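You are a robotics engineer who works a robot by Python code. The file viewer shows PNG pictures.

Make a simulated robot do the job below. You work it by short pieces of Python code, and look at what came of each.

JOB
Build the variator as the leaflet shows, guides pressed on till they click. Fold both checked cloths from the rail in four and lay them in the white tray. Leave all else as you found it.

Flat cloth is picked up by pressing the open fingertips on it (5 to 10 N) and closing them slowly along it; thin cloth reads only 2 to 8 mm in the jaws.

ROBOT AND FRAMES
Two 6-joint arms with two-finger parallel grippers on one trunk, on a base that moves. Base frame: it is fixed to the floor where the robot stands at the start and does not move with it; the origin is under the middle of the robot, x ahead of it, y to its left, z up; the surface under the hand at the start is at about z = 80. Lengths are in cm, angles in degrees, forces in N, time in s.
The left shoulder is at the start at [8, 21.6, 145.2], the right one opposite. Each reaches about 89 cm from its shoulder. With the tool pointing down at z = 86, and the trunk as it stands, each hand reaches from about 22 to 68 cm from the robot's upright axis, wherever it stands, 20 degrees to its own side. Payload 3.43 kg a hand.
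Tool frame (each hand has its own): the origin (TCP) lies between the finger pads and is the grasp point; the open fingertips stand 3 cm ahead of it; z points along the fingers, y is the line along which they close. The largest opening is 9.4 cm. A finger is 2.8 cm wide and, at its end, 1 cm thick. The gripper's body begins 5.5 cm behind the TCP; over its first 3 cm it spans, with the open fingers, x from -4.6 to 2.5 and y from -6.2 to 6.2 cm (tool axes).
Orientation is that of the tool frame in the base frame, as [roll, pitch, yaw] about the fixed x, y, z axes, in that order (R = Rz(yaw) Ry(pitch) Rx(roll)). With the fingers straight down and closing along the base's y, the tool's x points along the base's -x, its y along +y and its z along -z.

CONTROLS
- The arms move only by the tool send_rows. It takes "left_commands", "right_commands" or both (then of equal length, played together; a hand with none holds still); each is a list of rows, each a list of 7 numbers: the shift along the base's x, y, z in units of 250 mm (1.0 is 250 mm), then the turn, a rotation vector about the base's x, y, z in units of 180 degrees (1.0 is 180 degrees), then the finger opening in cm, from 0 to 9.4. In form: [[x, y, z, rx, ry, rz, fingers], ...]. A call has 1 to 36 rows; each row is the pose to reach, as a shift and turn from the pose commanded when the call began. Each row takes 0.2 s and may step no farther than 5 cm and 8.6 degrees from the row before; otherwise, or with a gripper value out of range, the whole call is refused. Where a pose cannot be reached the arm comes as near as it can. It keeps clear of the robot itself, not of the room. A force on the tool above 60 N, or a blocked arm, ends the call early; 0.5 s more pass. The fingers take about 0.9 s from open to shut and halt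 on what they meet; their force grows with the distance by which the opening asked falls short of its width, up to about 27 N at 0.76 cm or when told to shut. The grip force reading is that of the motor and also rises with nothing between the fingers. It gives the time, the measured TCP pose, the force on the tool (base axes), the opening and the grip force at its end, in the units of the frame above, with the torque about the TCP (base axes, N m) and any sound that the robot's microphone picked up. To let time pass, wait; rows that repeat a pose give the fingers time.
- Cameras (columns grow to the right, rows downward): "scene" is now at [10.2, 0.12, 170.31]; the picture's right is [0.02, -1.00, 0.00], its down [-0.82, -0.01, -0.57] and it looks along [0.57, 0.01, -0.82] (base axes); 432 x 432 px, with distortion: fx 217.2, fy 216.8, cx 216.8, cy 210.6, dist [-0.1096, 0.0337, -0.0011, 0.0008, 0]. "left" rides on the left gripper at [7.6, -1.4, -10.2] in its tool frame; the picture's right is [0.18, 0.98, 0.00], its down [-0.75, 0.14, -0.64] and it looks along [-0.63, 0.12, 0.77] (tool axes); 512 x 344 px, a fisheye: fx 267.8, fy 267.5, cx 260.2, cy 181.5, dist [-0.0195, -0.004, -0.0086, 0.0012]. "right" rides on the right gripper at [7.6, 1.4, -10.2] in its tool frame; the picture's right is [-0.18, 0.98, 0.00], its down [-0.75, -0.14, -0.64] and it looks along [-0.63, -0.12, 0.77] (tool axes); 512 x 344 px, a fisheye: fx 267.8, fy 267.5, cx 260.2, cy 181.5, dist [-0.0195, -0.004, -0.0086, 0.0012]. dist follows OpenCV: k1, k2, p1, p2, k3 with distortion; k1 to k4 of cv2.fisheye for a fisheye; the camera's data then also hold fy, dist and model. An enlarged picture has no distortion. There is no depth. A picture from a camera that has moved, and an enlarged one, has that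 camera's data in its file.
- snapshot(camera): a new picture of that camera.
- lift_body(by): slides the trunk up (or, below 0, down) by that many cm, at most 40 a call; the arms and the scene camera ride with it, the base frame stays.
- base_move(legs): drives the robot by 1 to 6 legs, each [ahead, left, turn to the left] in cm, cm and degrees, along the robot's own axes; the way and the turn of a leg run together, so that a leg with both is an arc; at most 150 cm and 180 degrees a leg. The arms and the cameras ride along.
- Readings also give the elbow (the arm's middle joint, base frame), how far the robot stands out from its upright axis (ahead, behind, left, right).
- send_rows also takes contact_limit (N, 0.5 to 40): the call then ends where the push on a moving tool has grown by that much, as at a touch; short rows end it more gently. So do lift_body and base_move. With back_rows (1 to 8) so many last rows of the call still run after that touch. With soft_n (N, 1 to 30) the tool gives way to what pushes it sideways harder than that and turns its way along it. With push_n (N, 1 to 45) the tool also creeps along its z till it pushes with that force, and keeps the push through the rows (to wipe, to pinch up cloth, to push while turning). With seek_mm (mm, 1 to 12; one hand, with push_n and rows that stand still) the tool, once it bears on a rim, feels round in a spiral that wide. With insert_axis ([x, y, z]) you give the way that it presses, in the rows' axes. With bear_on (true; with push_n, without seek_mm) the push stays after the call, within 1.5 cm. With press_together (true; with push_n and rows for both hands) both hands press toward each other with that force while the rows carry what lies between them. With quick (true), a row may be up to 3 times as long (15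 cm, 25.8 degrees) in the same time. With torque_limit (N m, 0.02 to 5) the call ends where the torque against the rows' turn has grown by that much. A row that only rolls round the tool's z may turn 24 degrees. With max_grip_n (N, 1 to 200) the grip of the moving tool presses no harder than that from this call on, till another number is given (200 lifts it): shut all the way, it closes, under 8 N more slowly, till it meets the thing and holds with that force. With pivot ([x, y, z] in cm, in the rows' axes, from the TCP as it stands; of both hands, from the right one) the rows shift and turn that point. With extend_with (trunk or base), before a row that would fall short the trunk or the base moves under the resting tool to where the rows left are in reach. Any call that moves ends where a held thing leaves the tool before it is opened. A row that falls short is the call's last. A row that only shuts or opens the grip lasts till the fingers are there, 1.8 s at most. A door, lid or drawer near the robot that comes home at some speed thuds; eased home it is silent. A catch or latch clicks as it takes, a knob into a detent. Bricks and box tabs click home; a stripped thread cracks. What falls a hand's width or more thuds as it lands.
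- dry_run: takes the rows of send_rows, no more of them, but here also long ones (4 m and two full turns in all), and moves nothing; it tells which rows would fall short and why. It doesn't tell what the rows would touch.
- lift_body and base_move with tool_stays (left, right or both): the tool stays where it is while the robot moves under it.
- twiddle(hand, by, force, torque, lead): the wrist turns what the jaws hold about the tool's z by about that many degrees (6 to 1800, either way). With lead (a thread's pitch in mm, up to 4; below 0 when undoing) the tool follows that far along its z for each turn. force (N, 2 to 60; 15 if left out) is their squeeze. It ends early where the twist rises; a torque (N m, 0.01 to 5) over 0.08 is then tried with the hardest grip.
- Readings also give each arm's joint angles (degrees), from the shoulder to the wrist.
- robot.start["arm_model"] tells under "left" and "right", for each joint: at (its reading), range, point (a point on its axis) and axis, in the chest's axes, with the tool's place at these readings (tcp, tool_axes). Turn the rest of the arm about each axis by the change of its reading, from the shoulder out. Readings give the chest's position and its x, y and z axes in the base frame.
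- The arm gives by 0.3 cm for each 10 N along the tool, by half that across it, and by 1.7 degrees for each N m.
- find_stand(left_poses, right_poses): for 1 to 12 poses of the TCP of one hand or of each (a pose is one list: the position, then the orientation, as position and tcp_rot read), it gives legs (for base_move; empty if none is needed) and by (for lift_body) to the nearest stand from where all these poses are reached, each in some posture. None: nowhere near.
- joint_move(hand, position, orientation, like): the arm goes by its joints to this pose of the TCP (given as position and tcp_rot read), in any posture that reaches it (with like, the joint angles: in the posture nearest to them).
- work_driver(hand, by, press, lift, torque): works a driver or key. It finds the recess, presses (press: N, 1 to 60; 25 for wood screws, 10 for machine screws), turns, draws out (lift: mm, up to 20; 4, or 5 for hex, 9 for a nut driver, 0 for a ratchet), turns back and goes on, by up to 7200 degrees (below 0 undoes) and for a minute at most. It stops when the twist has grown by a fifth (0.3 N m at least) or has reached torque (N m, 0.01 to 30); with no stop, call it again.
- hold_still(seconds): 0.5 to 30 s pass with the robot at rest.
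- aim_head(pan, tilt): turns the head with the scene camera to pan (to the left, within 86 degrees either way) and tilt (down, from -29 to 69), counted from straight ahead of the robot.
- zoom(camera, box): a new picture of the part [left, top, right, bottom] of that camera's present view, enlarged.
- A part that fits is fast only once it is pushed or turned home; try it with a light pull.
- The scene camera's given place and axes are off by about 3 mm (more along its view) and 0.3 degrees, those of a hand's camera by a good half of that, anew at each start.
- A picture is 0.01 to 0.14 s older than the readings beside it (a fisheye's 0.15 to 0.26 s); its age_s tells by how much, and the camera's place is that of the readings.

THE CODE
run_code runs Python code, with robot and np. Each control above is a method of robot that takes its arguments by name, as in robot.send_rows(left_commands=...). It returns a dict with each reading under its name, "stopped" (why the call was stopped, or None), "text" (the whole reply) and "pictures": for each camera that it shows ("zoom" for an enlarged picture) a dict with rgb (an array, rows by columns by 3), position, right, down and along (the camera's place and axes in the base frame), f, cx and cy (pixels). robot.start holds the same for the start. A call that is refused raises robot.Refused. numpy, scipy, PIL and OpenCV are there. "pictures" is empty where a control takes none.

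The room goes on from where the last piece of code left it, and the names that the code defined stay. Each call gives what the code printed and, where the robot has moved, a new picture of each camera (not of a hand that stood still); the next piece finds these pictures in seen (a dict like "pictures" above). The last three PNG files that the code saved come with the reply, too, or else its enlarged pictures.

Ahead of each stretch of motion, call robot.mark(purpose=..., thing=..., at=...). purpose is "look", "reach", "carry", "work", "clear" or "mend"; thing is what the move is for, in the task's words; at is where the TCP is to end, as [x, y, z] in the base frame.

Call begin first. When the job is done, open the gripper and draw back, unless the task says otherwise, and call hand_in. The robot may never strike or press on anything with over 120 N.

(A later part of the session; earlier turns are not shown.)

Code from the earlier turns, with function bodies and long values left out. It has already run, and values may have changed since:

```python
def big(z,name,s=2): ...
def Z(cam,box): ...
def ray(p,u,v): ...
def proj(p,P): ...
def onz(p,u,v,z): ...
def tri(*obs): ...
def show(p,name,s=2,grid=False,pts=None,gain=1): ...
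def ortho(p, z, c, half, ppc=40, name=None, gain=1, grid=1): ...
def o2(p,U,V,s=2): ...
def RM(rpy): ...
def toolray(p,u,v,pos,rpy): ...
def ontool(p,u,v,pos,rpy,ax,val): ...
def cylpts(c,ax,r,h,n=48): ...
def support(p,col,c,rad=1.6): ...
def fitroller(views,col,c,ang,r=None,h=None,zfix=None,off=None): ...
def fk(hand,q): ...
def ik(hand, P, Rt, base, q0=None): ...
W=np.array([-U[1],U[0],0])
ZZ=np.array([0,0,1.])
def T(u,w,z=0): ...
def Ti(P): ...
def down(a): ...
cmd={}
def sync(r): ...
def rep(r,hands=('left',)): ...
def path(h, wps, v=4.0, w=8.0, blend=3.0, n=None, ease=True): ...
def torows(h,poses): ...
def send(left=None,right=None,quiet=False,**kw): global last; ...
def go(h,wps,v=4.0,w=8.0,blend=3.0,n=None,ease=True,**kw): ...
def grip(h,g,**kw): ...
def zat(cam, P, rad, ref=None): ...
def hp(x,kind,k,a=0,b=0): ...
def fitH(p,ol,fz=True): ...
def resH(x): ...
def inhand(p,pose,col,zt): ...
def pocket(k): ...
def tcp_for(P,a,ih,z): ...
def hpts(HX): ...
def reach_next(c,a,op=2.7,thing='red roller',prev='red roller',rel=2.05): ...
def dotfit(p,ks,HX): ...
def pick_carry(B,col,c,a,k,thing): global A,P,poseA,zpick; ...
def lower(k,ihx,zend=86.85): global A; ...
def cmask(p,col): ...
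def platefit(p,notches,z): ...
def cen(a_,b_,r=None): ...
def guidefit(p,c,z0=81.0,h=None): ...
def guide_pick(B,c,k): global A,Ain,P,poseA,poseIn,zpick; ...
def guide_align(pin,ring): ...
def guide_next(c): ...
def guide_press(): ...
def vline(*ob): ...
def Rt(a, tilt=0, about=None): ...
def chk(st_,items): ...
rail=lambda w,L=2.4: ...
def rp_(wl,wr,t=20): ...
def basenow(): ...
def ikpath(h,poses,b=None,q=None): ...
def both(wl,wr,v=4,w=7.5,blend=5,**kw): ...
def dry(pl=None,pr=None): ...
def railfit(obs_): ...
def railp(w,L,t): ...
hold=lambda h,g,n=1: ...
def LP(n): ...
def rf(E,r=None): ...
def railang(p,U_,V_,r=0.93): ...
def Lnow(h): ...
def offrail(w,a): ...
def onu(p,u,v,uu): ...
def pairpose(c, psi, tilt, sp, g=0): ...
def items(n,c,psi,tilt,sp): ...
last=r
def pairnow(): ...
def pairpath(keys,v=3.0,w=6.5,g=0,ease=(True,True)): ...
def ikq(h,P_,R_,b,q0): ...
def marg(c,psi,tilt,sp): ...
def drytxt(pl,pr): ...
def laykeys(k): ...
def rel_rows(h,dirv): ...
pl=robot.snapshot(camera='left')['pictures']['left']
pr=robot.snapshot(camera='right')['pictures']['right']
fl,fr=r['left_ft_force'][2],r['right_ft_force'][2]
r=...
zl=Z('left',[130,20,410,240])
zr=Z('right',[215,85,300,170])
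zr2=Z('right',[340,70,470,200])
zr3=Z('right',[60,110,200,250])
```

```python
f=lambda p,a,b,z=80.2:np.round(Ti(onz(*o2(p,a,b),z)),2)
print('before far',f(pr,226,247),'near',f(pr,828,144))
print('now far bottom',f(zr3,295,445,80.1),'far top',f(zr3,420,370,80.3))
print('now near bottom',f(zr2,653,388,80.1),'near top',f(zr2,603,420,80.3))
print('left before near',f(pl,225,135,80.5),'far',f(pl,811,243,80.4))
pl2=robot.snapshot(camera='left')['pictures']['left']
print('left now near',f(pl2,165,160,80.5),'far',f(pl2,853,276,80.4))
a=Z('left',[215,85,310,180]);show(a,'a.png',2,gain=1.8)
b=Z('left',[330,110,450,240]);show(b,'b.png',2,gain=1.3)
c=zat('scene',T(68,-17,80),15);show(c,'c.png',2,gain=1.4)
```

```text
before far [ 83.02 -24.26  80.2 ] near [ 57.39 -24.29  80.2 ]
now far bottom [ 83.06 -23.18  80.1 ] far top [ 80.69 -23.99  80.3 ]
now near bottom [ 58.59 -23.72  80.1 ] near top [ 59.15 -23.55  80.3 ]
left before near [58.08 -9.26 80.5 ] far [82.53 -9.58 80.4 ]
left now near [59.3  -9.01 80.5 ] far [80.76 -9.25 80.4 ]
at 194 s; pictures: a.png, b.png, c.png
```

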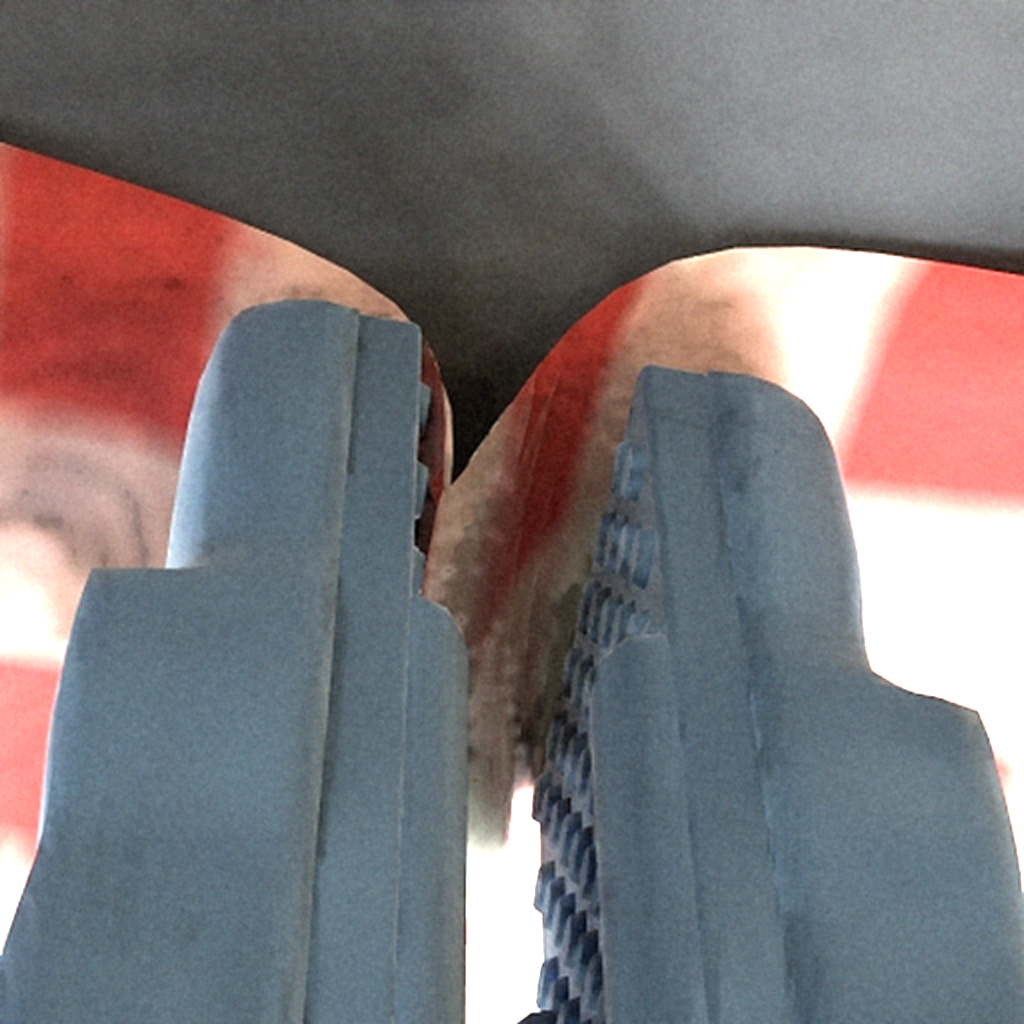

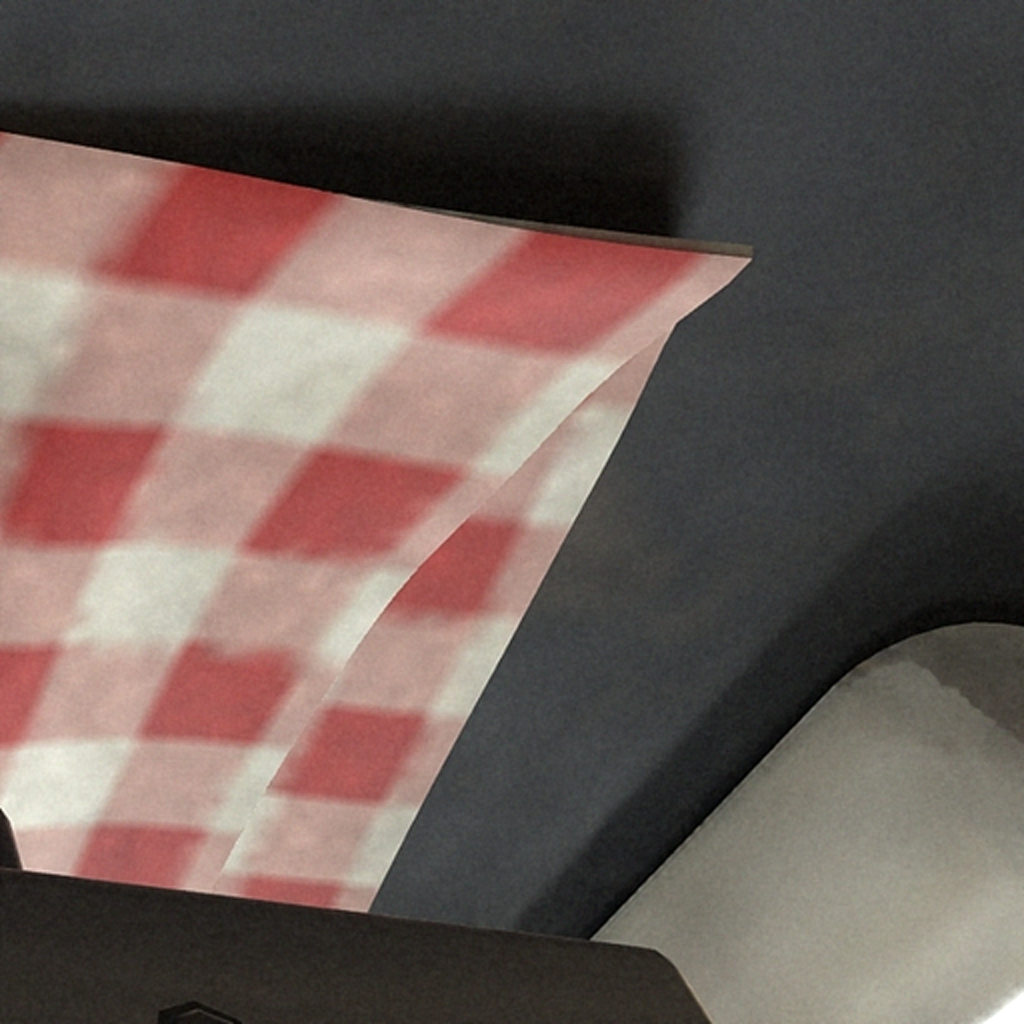

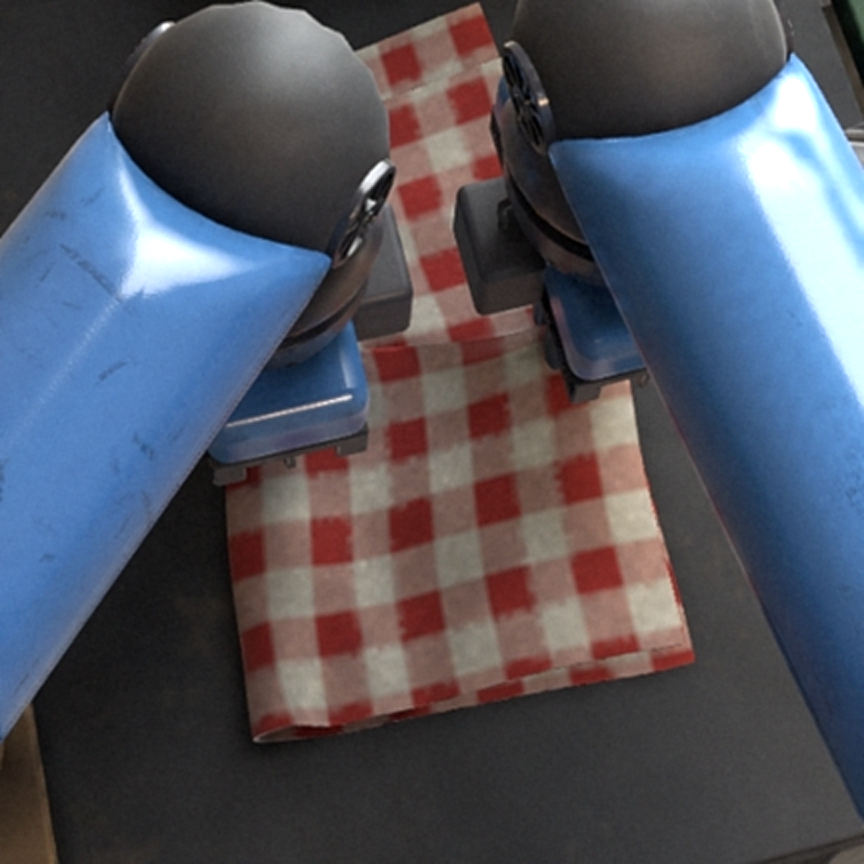

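```python
robot.mark(purpose='mend',thing='red checked cloth',at=[float(x) for x in T(70,-21.1,83.7)])
pL,RL=cmd['left']['p'],cmd['left']['R'];pR,RR=cmd['right']['p'],cmd['right']['R']
L=[(pL+ZZ*.3,RL,3.0),(pL+ZZ*.8,RL,5.0),(pL+ZZ*1.5+W*.2,RL,5.0),(pL+ZZ*2.0+W*.5,RL,5.0),(pL+ZZ*2.3+W*1.0,RL,5.0),(pL+ZZ*2.4+W*1.5,RL,5.0),(pL+ZZ*2.4+W*1.9,RL,5.0),(pL+ZZ*2.4+W*2.1,RL,5.0)]
Rr=[(pR+ZZ*.2,RR,0),(pR+ZZ*.45,RR,0),(pR+ZZ*.6,RR,0),(pR+ZZ*.65+W*.3,RR,0),(pR+ZZ*.65+W*.9,RR,0),(pR+ZZ*.65+W*1.5,RR,0),(pR+ZZ*.65+W*1.9,RR,0),(pR+ZZ*.65+W*2.1,RR,0)]
r=send(left=L,right=Rr);sync(r)
print(Ti(cmd['left']['p']),Ti(cmd['right']['p']))
zr=Z('right',[60,20,470,260]);show(zr,'r.png',2,gain=1.2)
zl=Z('left',[50,20,460,260]);show(zl,'l.png',2,gain=1.3)
c=zat('scene',T(68,-17,80),15);show(c,'c.png',2,gain=1.4)
```

```text
t 195.8 stopped: None
 left pos [63.52, -30.99, 85.32] rot [179.9, -0.1, 71.6] F [-1.2, 2.8, 1.2] M [-0.25, -0.3, 0.02] w 5.0 gf 0.1 q [-30.7, -2.8, 0.0, 94.0, -0.1, -91.3, -45.6]
 right pos [59.95, -41.83, 83.49] rot [-179.9, -0.2, -108.2] F [0.5, -0.7, -0.1] M [0.12, -0.04, 0.04] w 0.24 gf 27.1 q [-25.1, -0.4, 0.0, 88.1, -0.2, -87.7, -78.7]
 left joints allow a turn about the tool's z of: [120.0, -140.0]
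 right joints allow a turn about the tool's z of: [250.0, -90.0]
[70.04 -9.48 85.32] [ 70.05 -20.89  83.49]
at 196 s; pictures: scene, right, left, r.png, l.png, c.png
```

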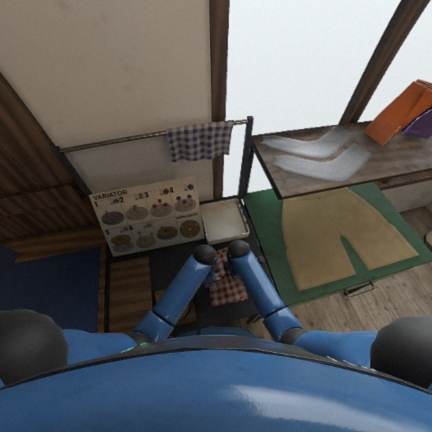

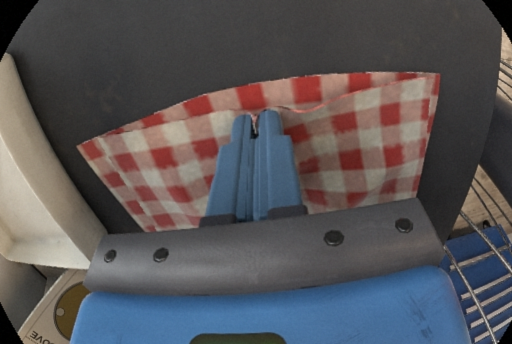

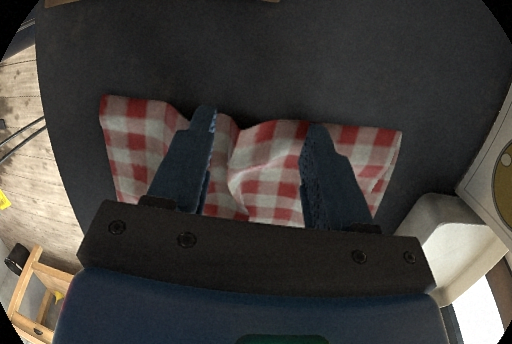

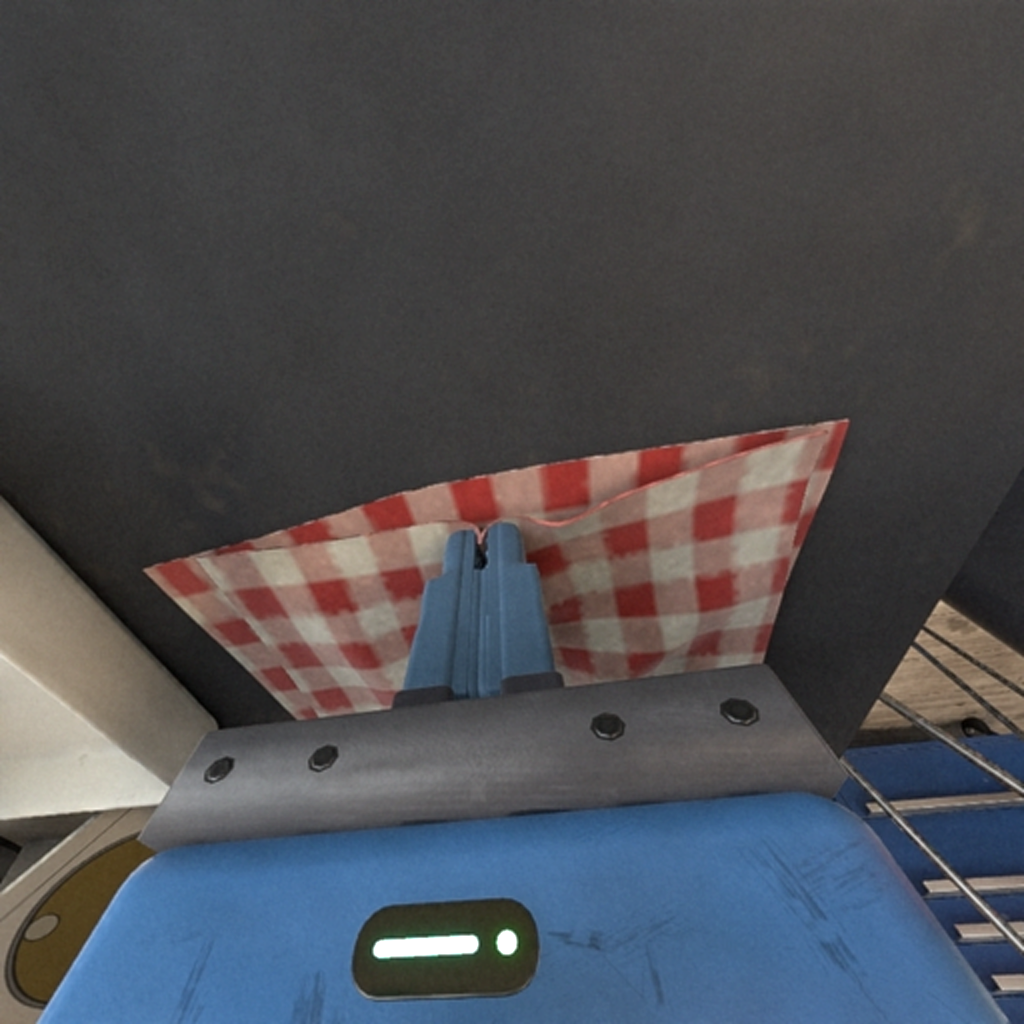

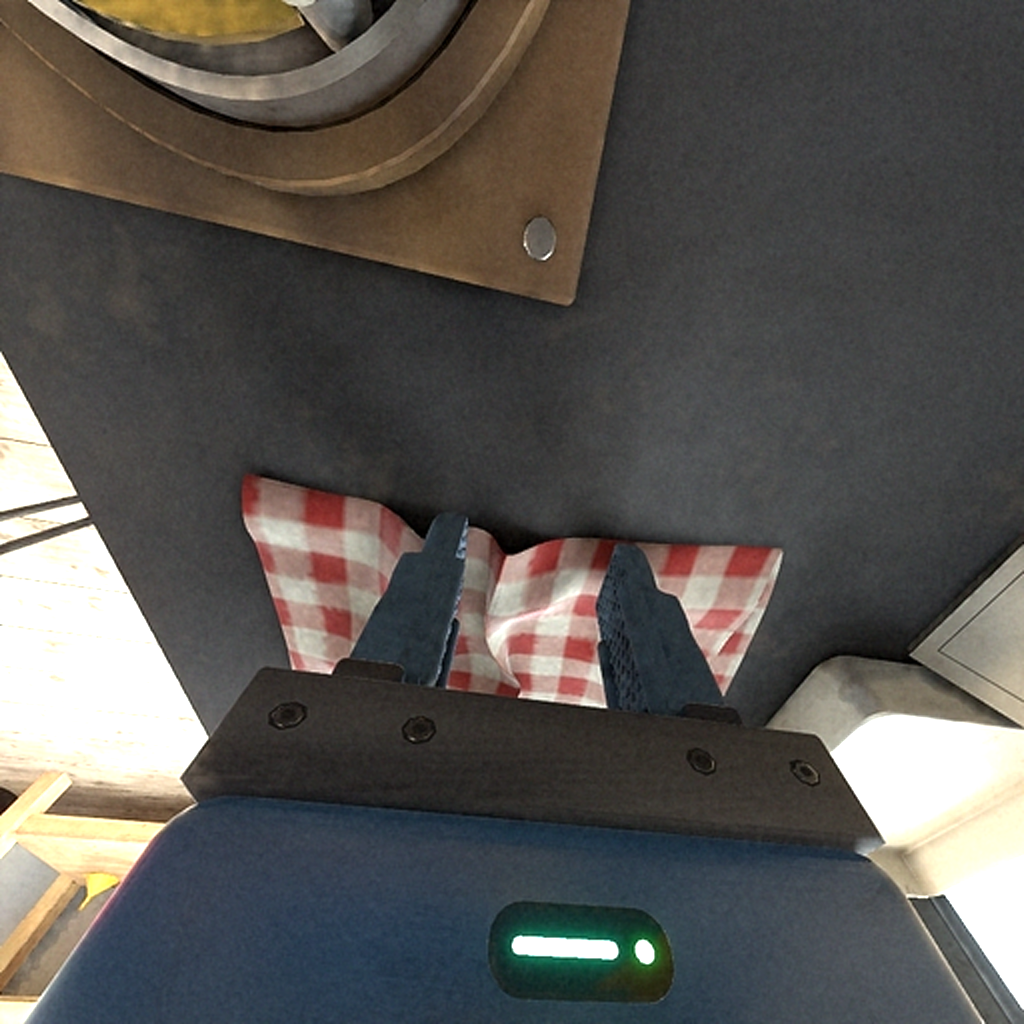

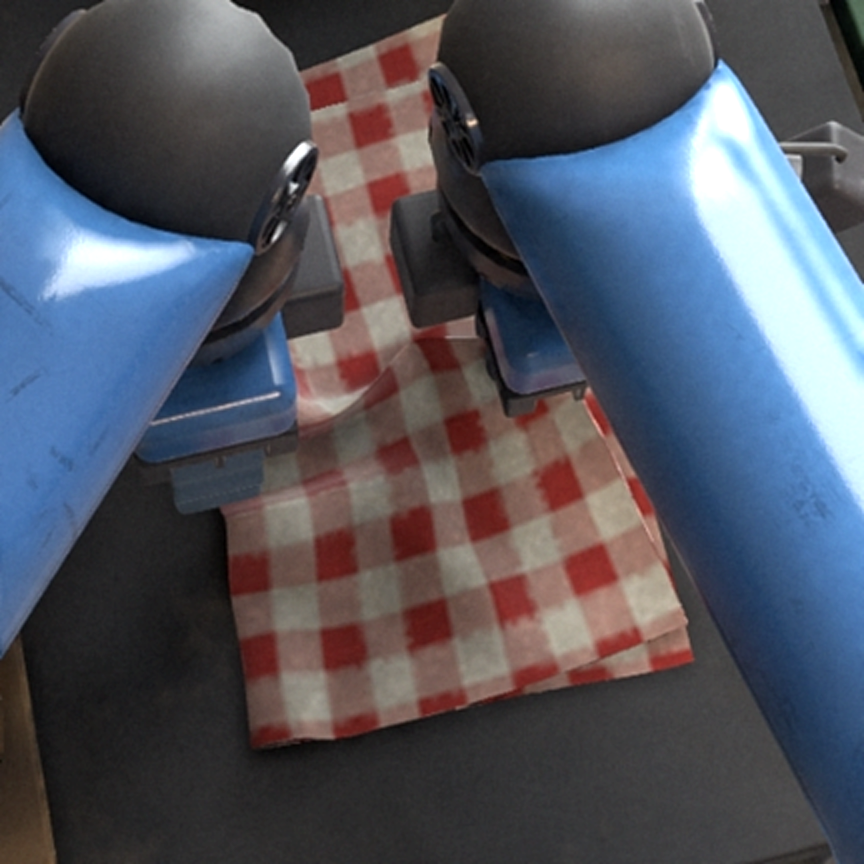

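```python
for q in [(380,497),(430,485),(480,476),(540,465),(590,457),(650,449)]: print('bottom edge',f(zr,*q,80.1))
for q in [(380,530),(440,521),(530,520),(560,524)]: print('top edge',f(zr,*q,80.4))
a=Z('left',[170,80,350,240]);show(a,'a.png',2,gain=1.3)
b=Z('right',[170,50,350,200]);show(b,'b.png',2,gain=1.3)
for q in [(245,475),(370,500),(420,535),(480,530),(510,553),(560,538),(660,545),(782,548)]: print('crease',f(zl,*q,80.5))
```

```text
bottom edge [ 73.21 -23.99  80.1 ]
bottom edge [ 71.45 -24.07  80.1 ]
bottom edge [ 69.77 -24.06  80.1 ]
bottom edge [ 67.81 -24.05  80.1 ]
bottom edge [ 66.23 -24.    80.1 ]
bottom edge [ 64.38 -23.9   80.1 ]
top edge [ 73.52 -22.98  80.4 ]
top edge [ 71.39 -22.92  80.4 ]
top edge [ 68.35 -22.39  80.4 ]
top edge [ 67.36 -22.06  80.4 ]
crease [59.19 -8.74 80.5 ]
crease [63.54 -8.87 80.5 ]
crease [65.38 -9.97 80.5 ]
crease [67.7  -9.32 80.5 ]
crease [ 69.   -10.11  80.5 ]
crease [70.86 -9.08 80.5 ]
crease [74.89 -8.65 80.5 ]
crease [79.81 -7.88 80.5 ]
at 196 s; pictures: a.png, b.png
```

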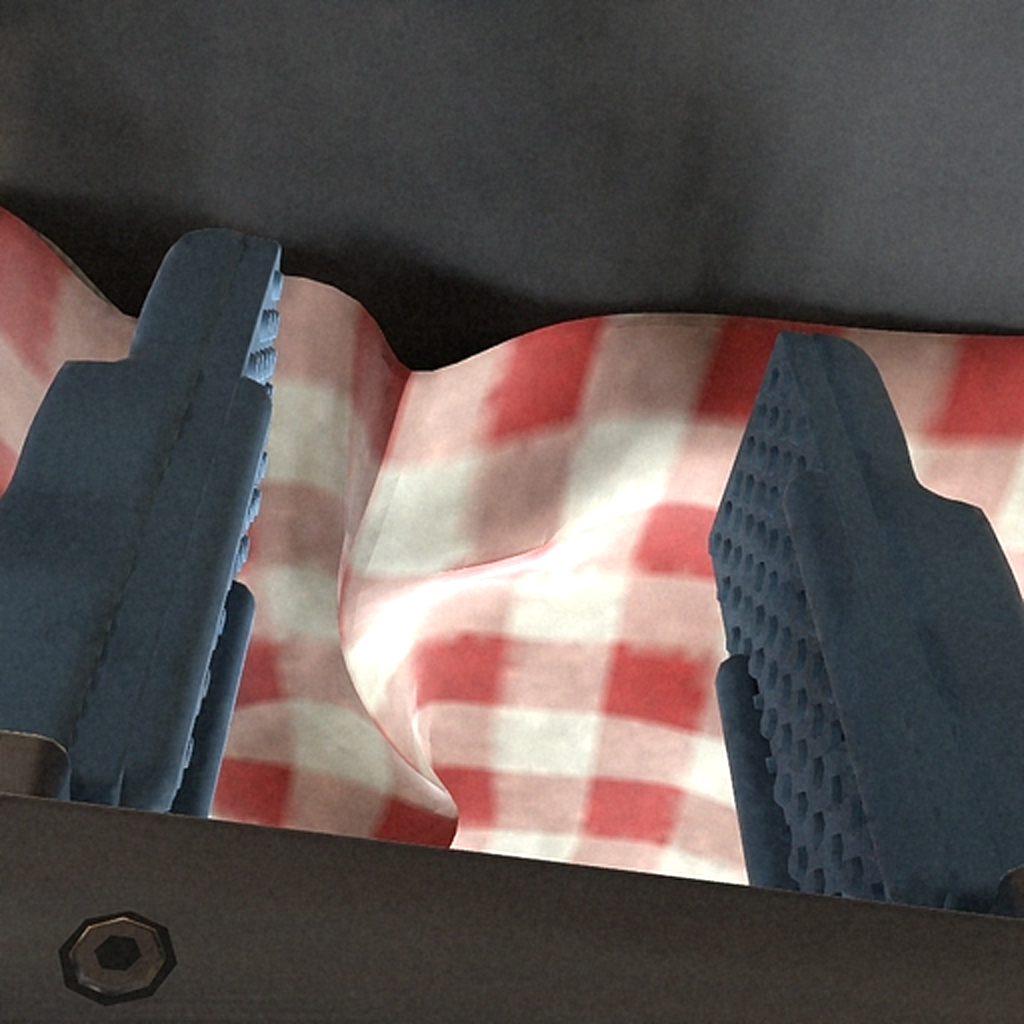

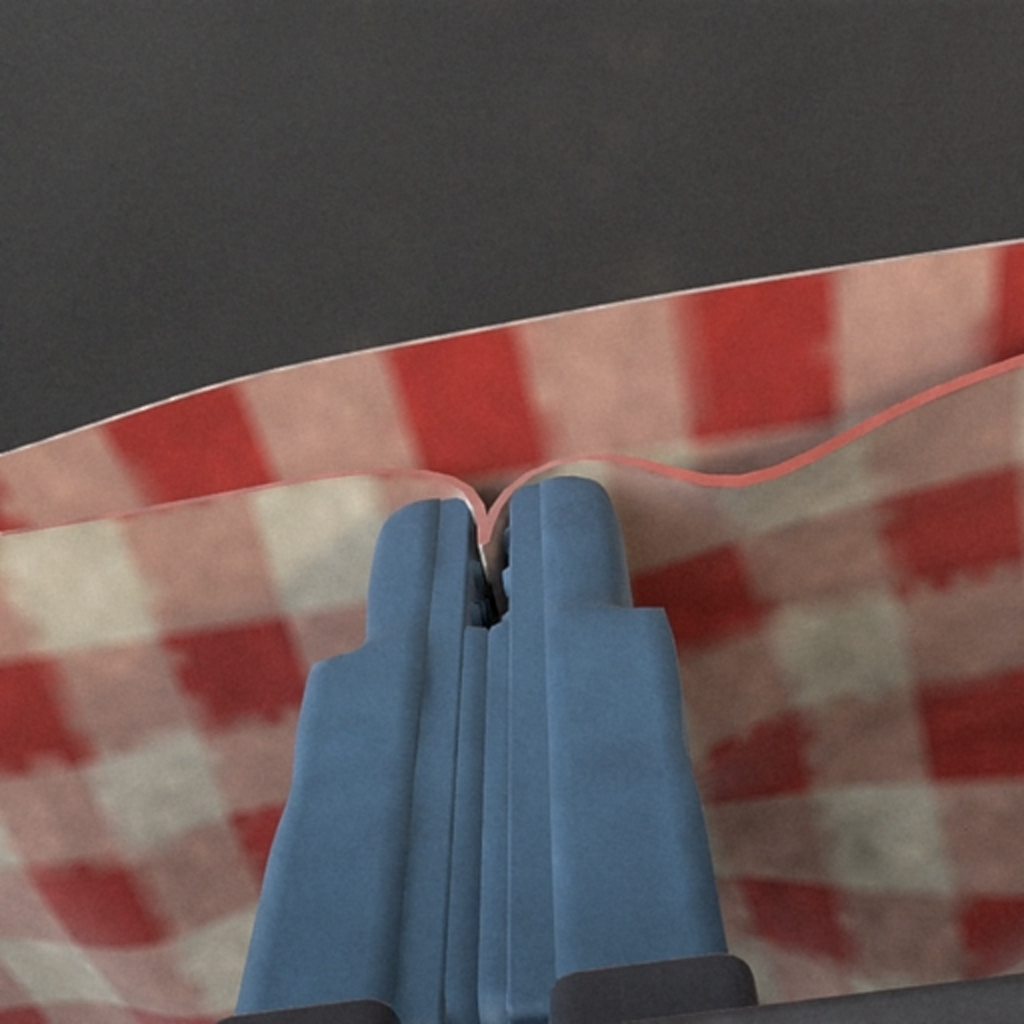

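```python
def tipp(u,w,z,R): return T(u,w,z)-R[:,2]*3.0
Rlean=Rt(90,9,W)
robot.mark(purpose='mend',thing='red checked cloth',at=[float(x) for x in tipp(70.5,-22.35,81.2,Rlean)])
pR,RR=cmd['right']['p'],cmd['right']['R']
Rr=[(pR+ZZ*.15,RR,2.6),(pR+ZZ*.4,RR,5.0),(tipp(70.15,-21.1,81.4,Rt(90,2,W)),Rt(90,2,W),5.0),(tipp(70.3,-21.7,81.7,Rt(90,5.5,W)),Rt(90,5.5,W),5.0),(tipp(70.5,-22.2,81.6,Rt(90,8,W)),Rt(90,8,W),5.0),(tipp(70.5,-22.35,81.3,Rlean),Rlean,5.0)]
pL,RL=cmd['left']['p'],cmd['left']['R'];pl_=tipp(69.6,-10.8,82.0,Rt(-90))
L=[(pL+(pl_-pL)*s,Rt(-90),5.0) for s in (0,0,.2,.55,.85,1)]
r=send(left=L,right=Rr)
b=Z('right',[130,30,390,230]);show(b,'b.png',2,gain=1.3,pts=[T(70.5+s*2.5,-23.75,80.1) for s in (1,-1)])
a=Z('left',[130,40,390,240]);show(a,'a.png',2,gain=1.3,pts=[T(69.6+s*2.5,-9.4,80.3) for s in (1,-1)])
c=zat('scene',T(68,-17,80),15);show(c,'c.png',2,gain=1.4)
```

```text
t 197.3 stopped: None
 left pos [62.72, -32.11, 84.96] rot [-180.0, 0.2, 71.9] F [-1.8, 0.6, 1.0] M [0.09, -0.23, -0.03] w 5.0 gf 0.1 q [-32.6, -1.8, 0.0, 92.3, 0.1, -90.4, -43.4]
 right pos [59.75, -43.84, 84.32] rot [-179.8, 9.2, -108.2] F [-0.1, 0.8, 0.0] M [-0.15, -0.02, 0.12] w 5.04 gf 0.1 q [-16.4, -0.9, 0.0, 89.7, 9.2, -88.2, -87.7]
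 left joints allow a turn about the tool's z of: [120.0, -210.0]
 right joints allow a turn about the tool's z of: [260.0, -80.0]
at 197 s; pictures: scene, right, left, b.png, a.png, c.png
```

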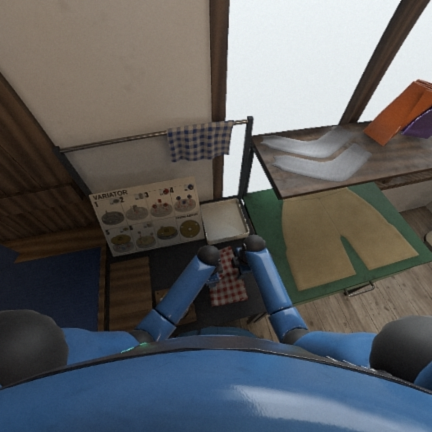

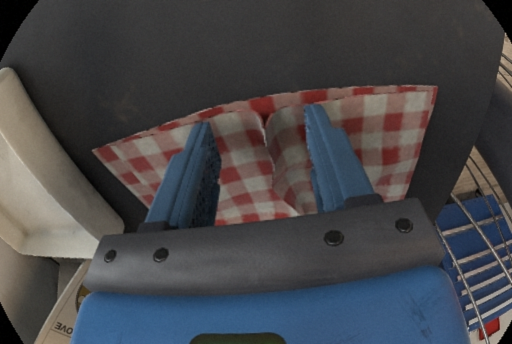

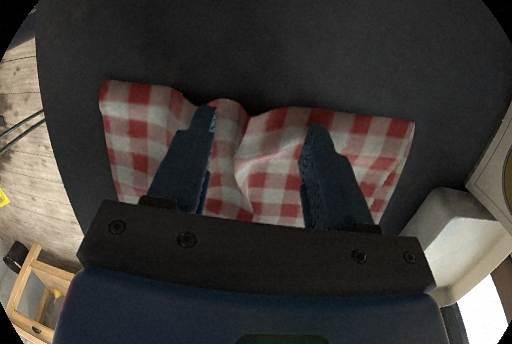

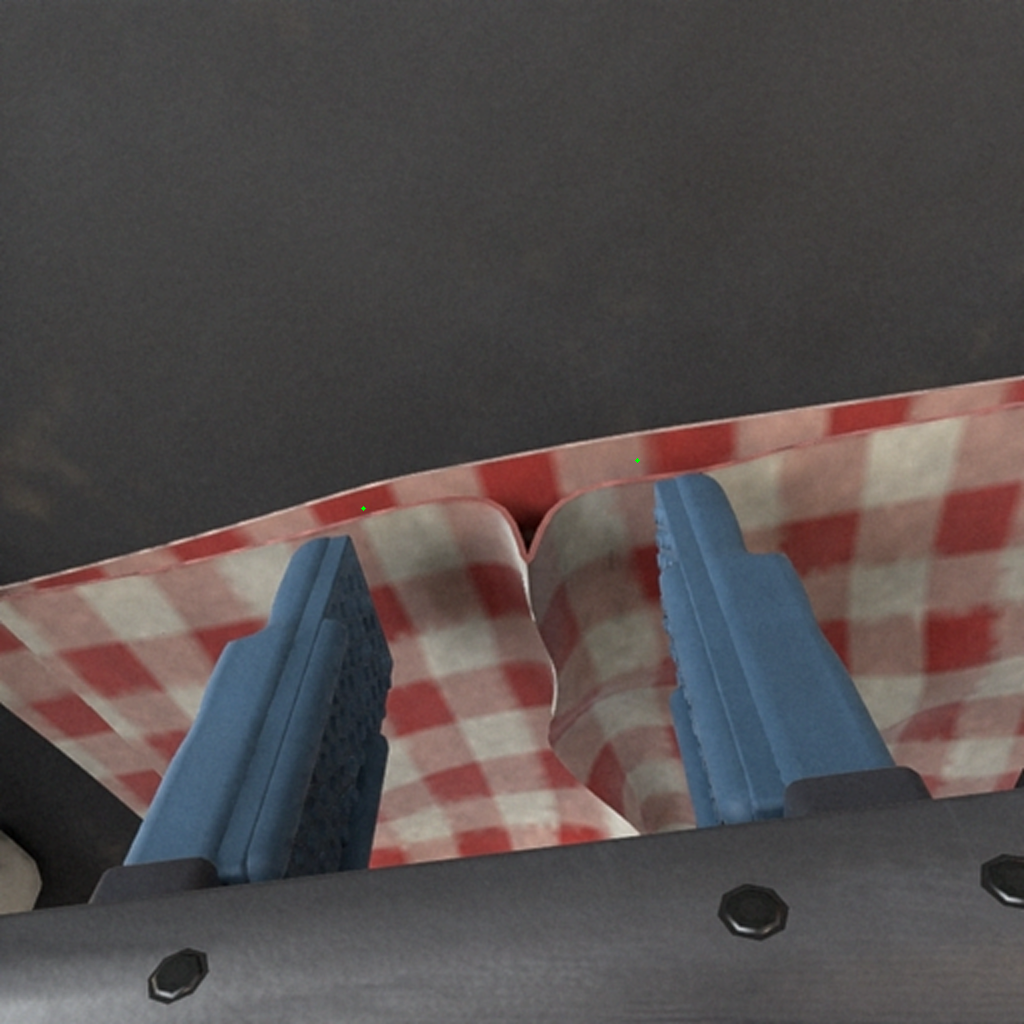

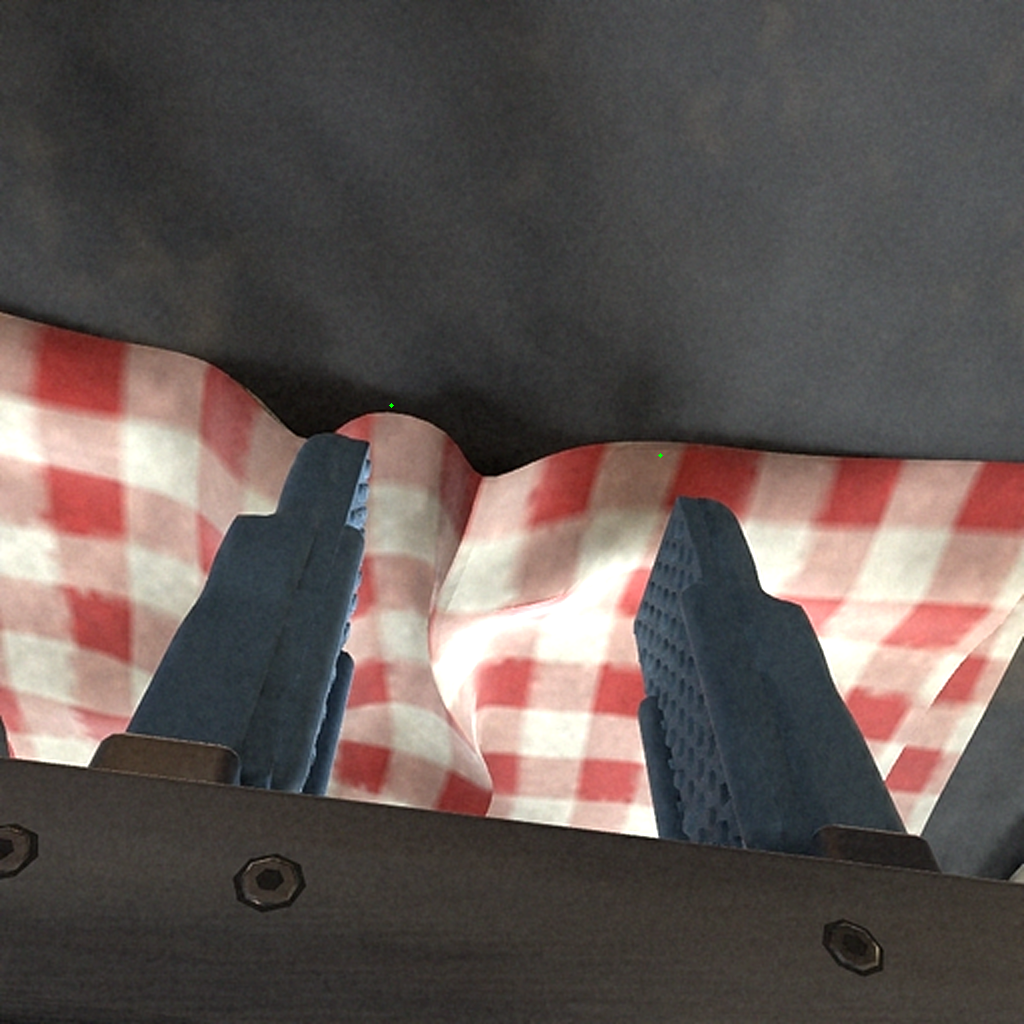

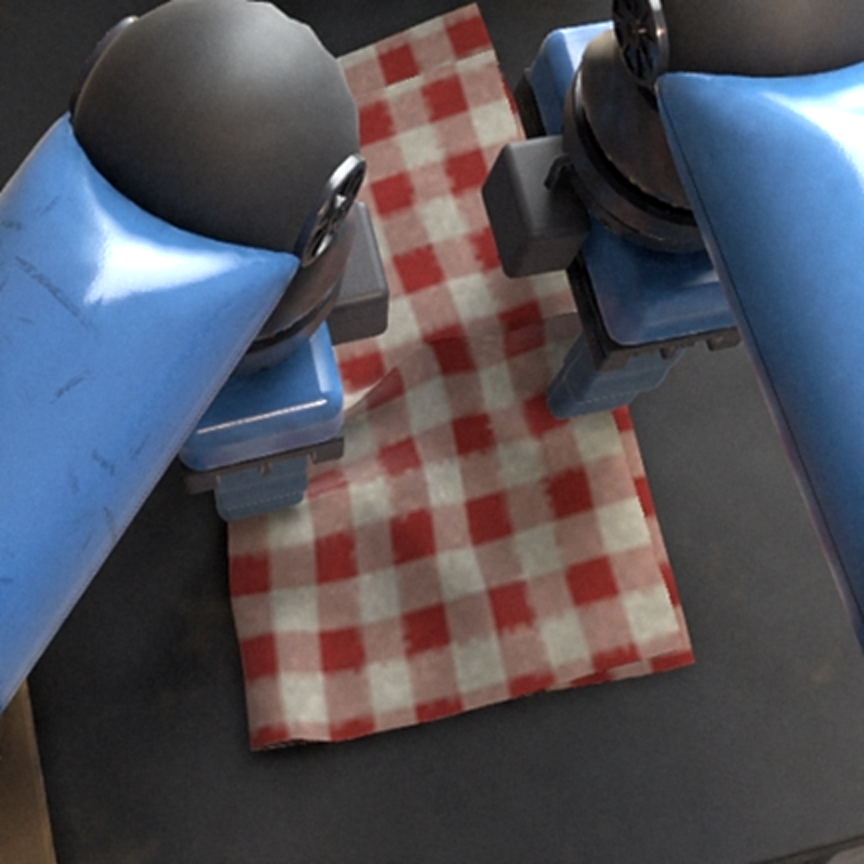

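```python
b=Z('right',[185,55,345,175]);
gp=[T(u,w,80.1) for u in (68,69,70,71,72,73) for w in (-24,-23.5,-23)]
show(b,'b.png',2,gain=1.4,pts=gp)
c=zat('scene',T(68,-23,80.5),4);show(c,'c.png',2,gain=1.7)
d=Z('left',[215,170,315,230]);
print(Ti(b['position']))
```

```text
[ 69.02 -32.06  93.19]
at 197 s; pictures: b.png, c.png
```

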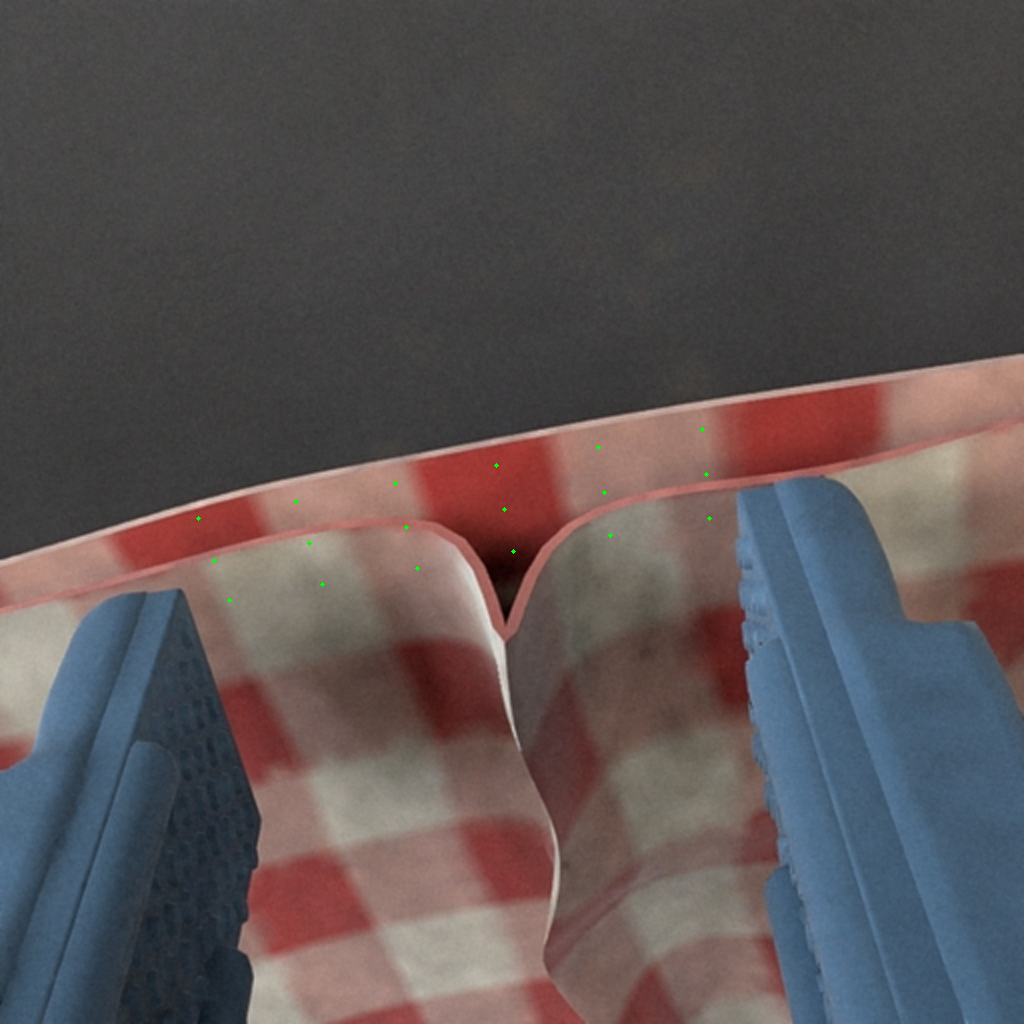

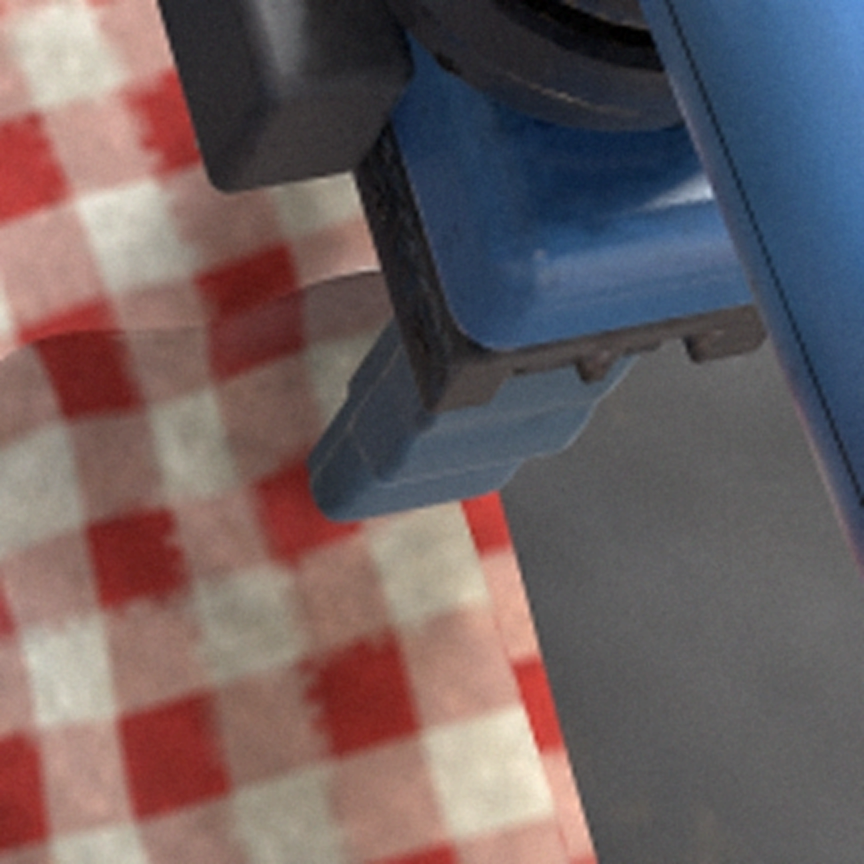

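```python
pm=np.array(last['right_position']);Rm=RM(last['right_tcp_rot'])
cs=[pm+Rm@np.array([x,y,3.0]) for x in (1.4,-1.4) for y in (2.52,-2.52)]
print(np.round([Ti(c_) for c_ in cs],2))
print([np.round((proj(b,c_)+.5)*2-.5,0) for c_ in cs])
for q in [(180,589),(738,491),(259,830)]:
    o_,d_=ray(*o2(b,*q));ot=Rm.T@(o_-pm);dt=Rm.T@d_;print(q,np.round(ot+dt*(3.0-ot[2])/dt[2],2))
for q in [(190,504),(700,402)]: print('bottom',f(b,*q,80.05))
for q in [(200,562),(700,487)]: print('top',f(b,*q,80.22))
```

```text
[[ 67.99 -23.77  81.13]
 [ 73.03 -23.76  81.14]
 [ 67.98 -21.    81.57]
 [ 73.02 -21.    81.59]]
[array([719., 511.]), array([193., 602.]), array([742., 762.]), array([272., 835.])]
(180, 589) [ 1.56 -2.6   3.  ]
(738, 491) [1.56 2.7  3.  ]
(259, 830) [-1.32 -2.64  3.  ]
bottom [ 73.04 -24.14  80.05]
bottom [ 68.   -24.25  80.05]
top [ 73.11 -23.58  80.22]
top [ 68.08 -23.45  80.22]
at 197 s; pictures: none, as the robot has not moved
```

```python
Rl=Rt(90,22,W)
def cornerp(u,w,z,R): return T(u,w,z)-R@np.array([1.4,0,3.0])
robot.mark(purpose='reach',thing='red checked cloth',at=[float(x) for x in cornerp(70.5,-23.85,80.1,Rl)])
Rr=[(cornerp(70.5,-23.85,z,Rt(90,t,W)),Rt(90,t,W),g) for z,t,g in [(81.1,13,4.6),(80.95,19,4.6),(80.7,22,4.6),(80.4,22,4.6),(80.15,22,4.6),(79.95,22,4.6)]]
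L=[(tipp(u,-11.0,z,Rt(-90)),Rt(-90),3.6) for u,z in [(69.4,81.9),(69.2,81.6),(69.1,81.2),(69.1,80.8),(69.1,80.4),(69.1,80.1)]]
r=send(left=L,right=Rr)
b=Z('right',[150,50,370,210]);show(b,'b.png',2,gain=1.3)
a=Z('left',[130,40,390,240]);show(a,'a.png',2,gain=1.3)
```

```text
t 199.1 stopped: None
 left pos [62.14, -32.21, 83.24] rot [179.8, 0.2, 71.9] F [-0.5, 1.0, 5.3] M [0.07, -0.17, -0.03] w 3.6 gf 0.0 q [-33.5, -1.6, 0.0, 89.0, 0.0, -87.1, -42.5]
 right pos [59.47, -44.62, 83.46] rot [179.9, 22.1, -108.2] F [-1.6, 1.3, 5.7] M [0.02, -0.06, -0.05] w 4.6 gf 1.0 q [-7.8, 0.2, 0.0, 84.5, 22.0, -87.6, -97.6]
 left joints allow a turn about the tool's z of: [130.0, -210.0]
 right joints allow a turn about the tool's z of: [270.0, -70.0]
at 199 s; pictures: scene, right, left, b.png, a.png
```

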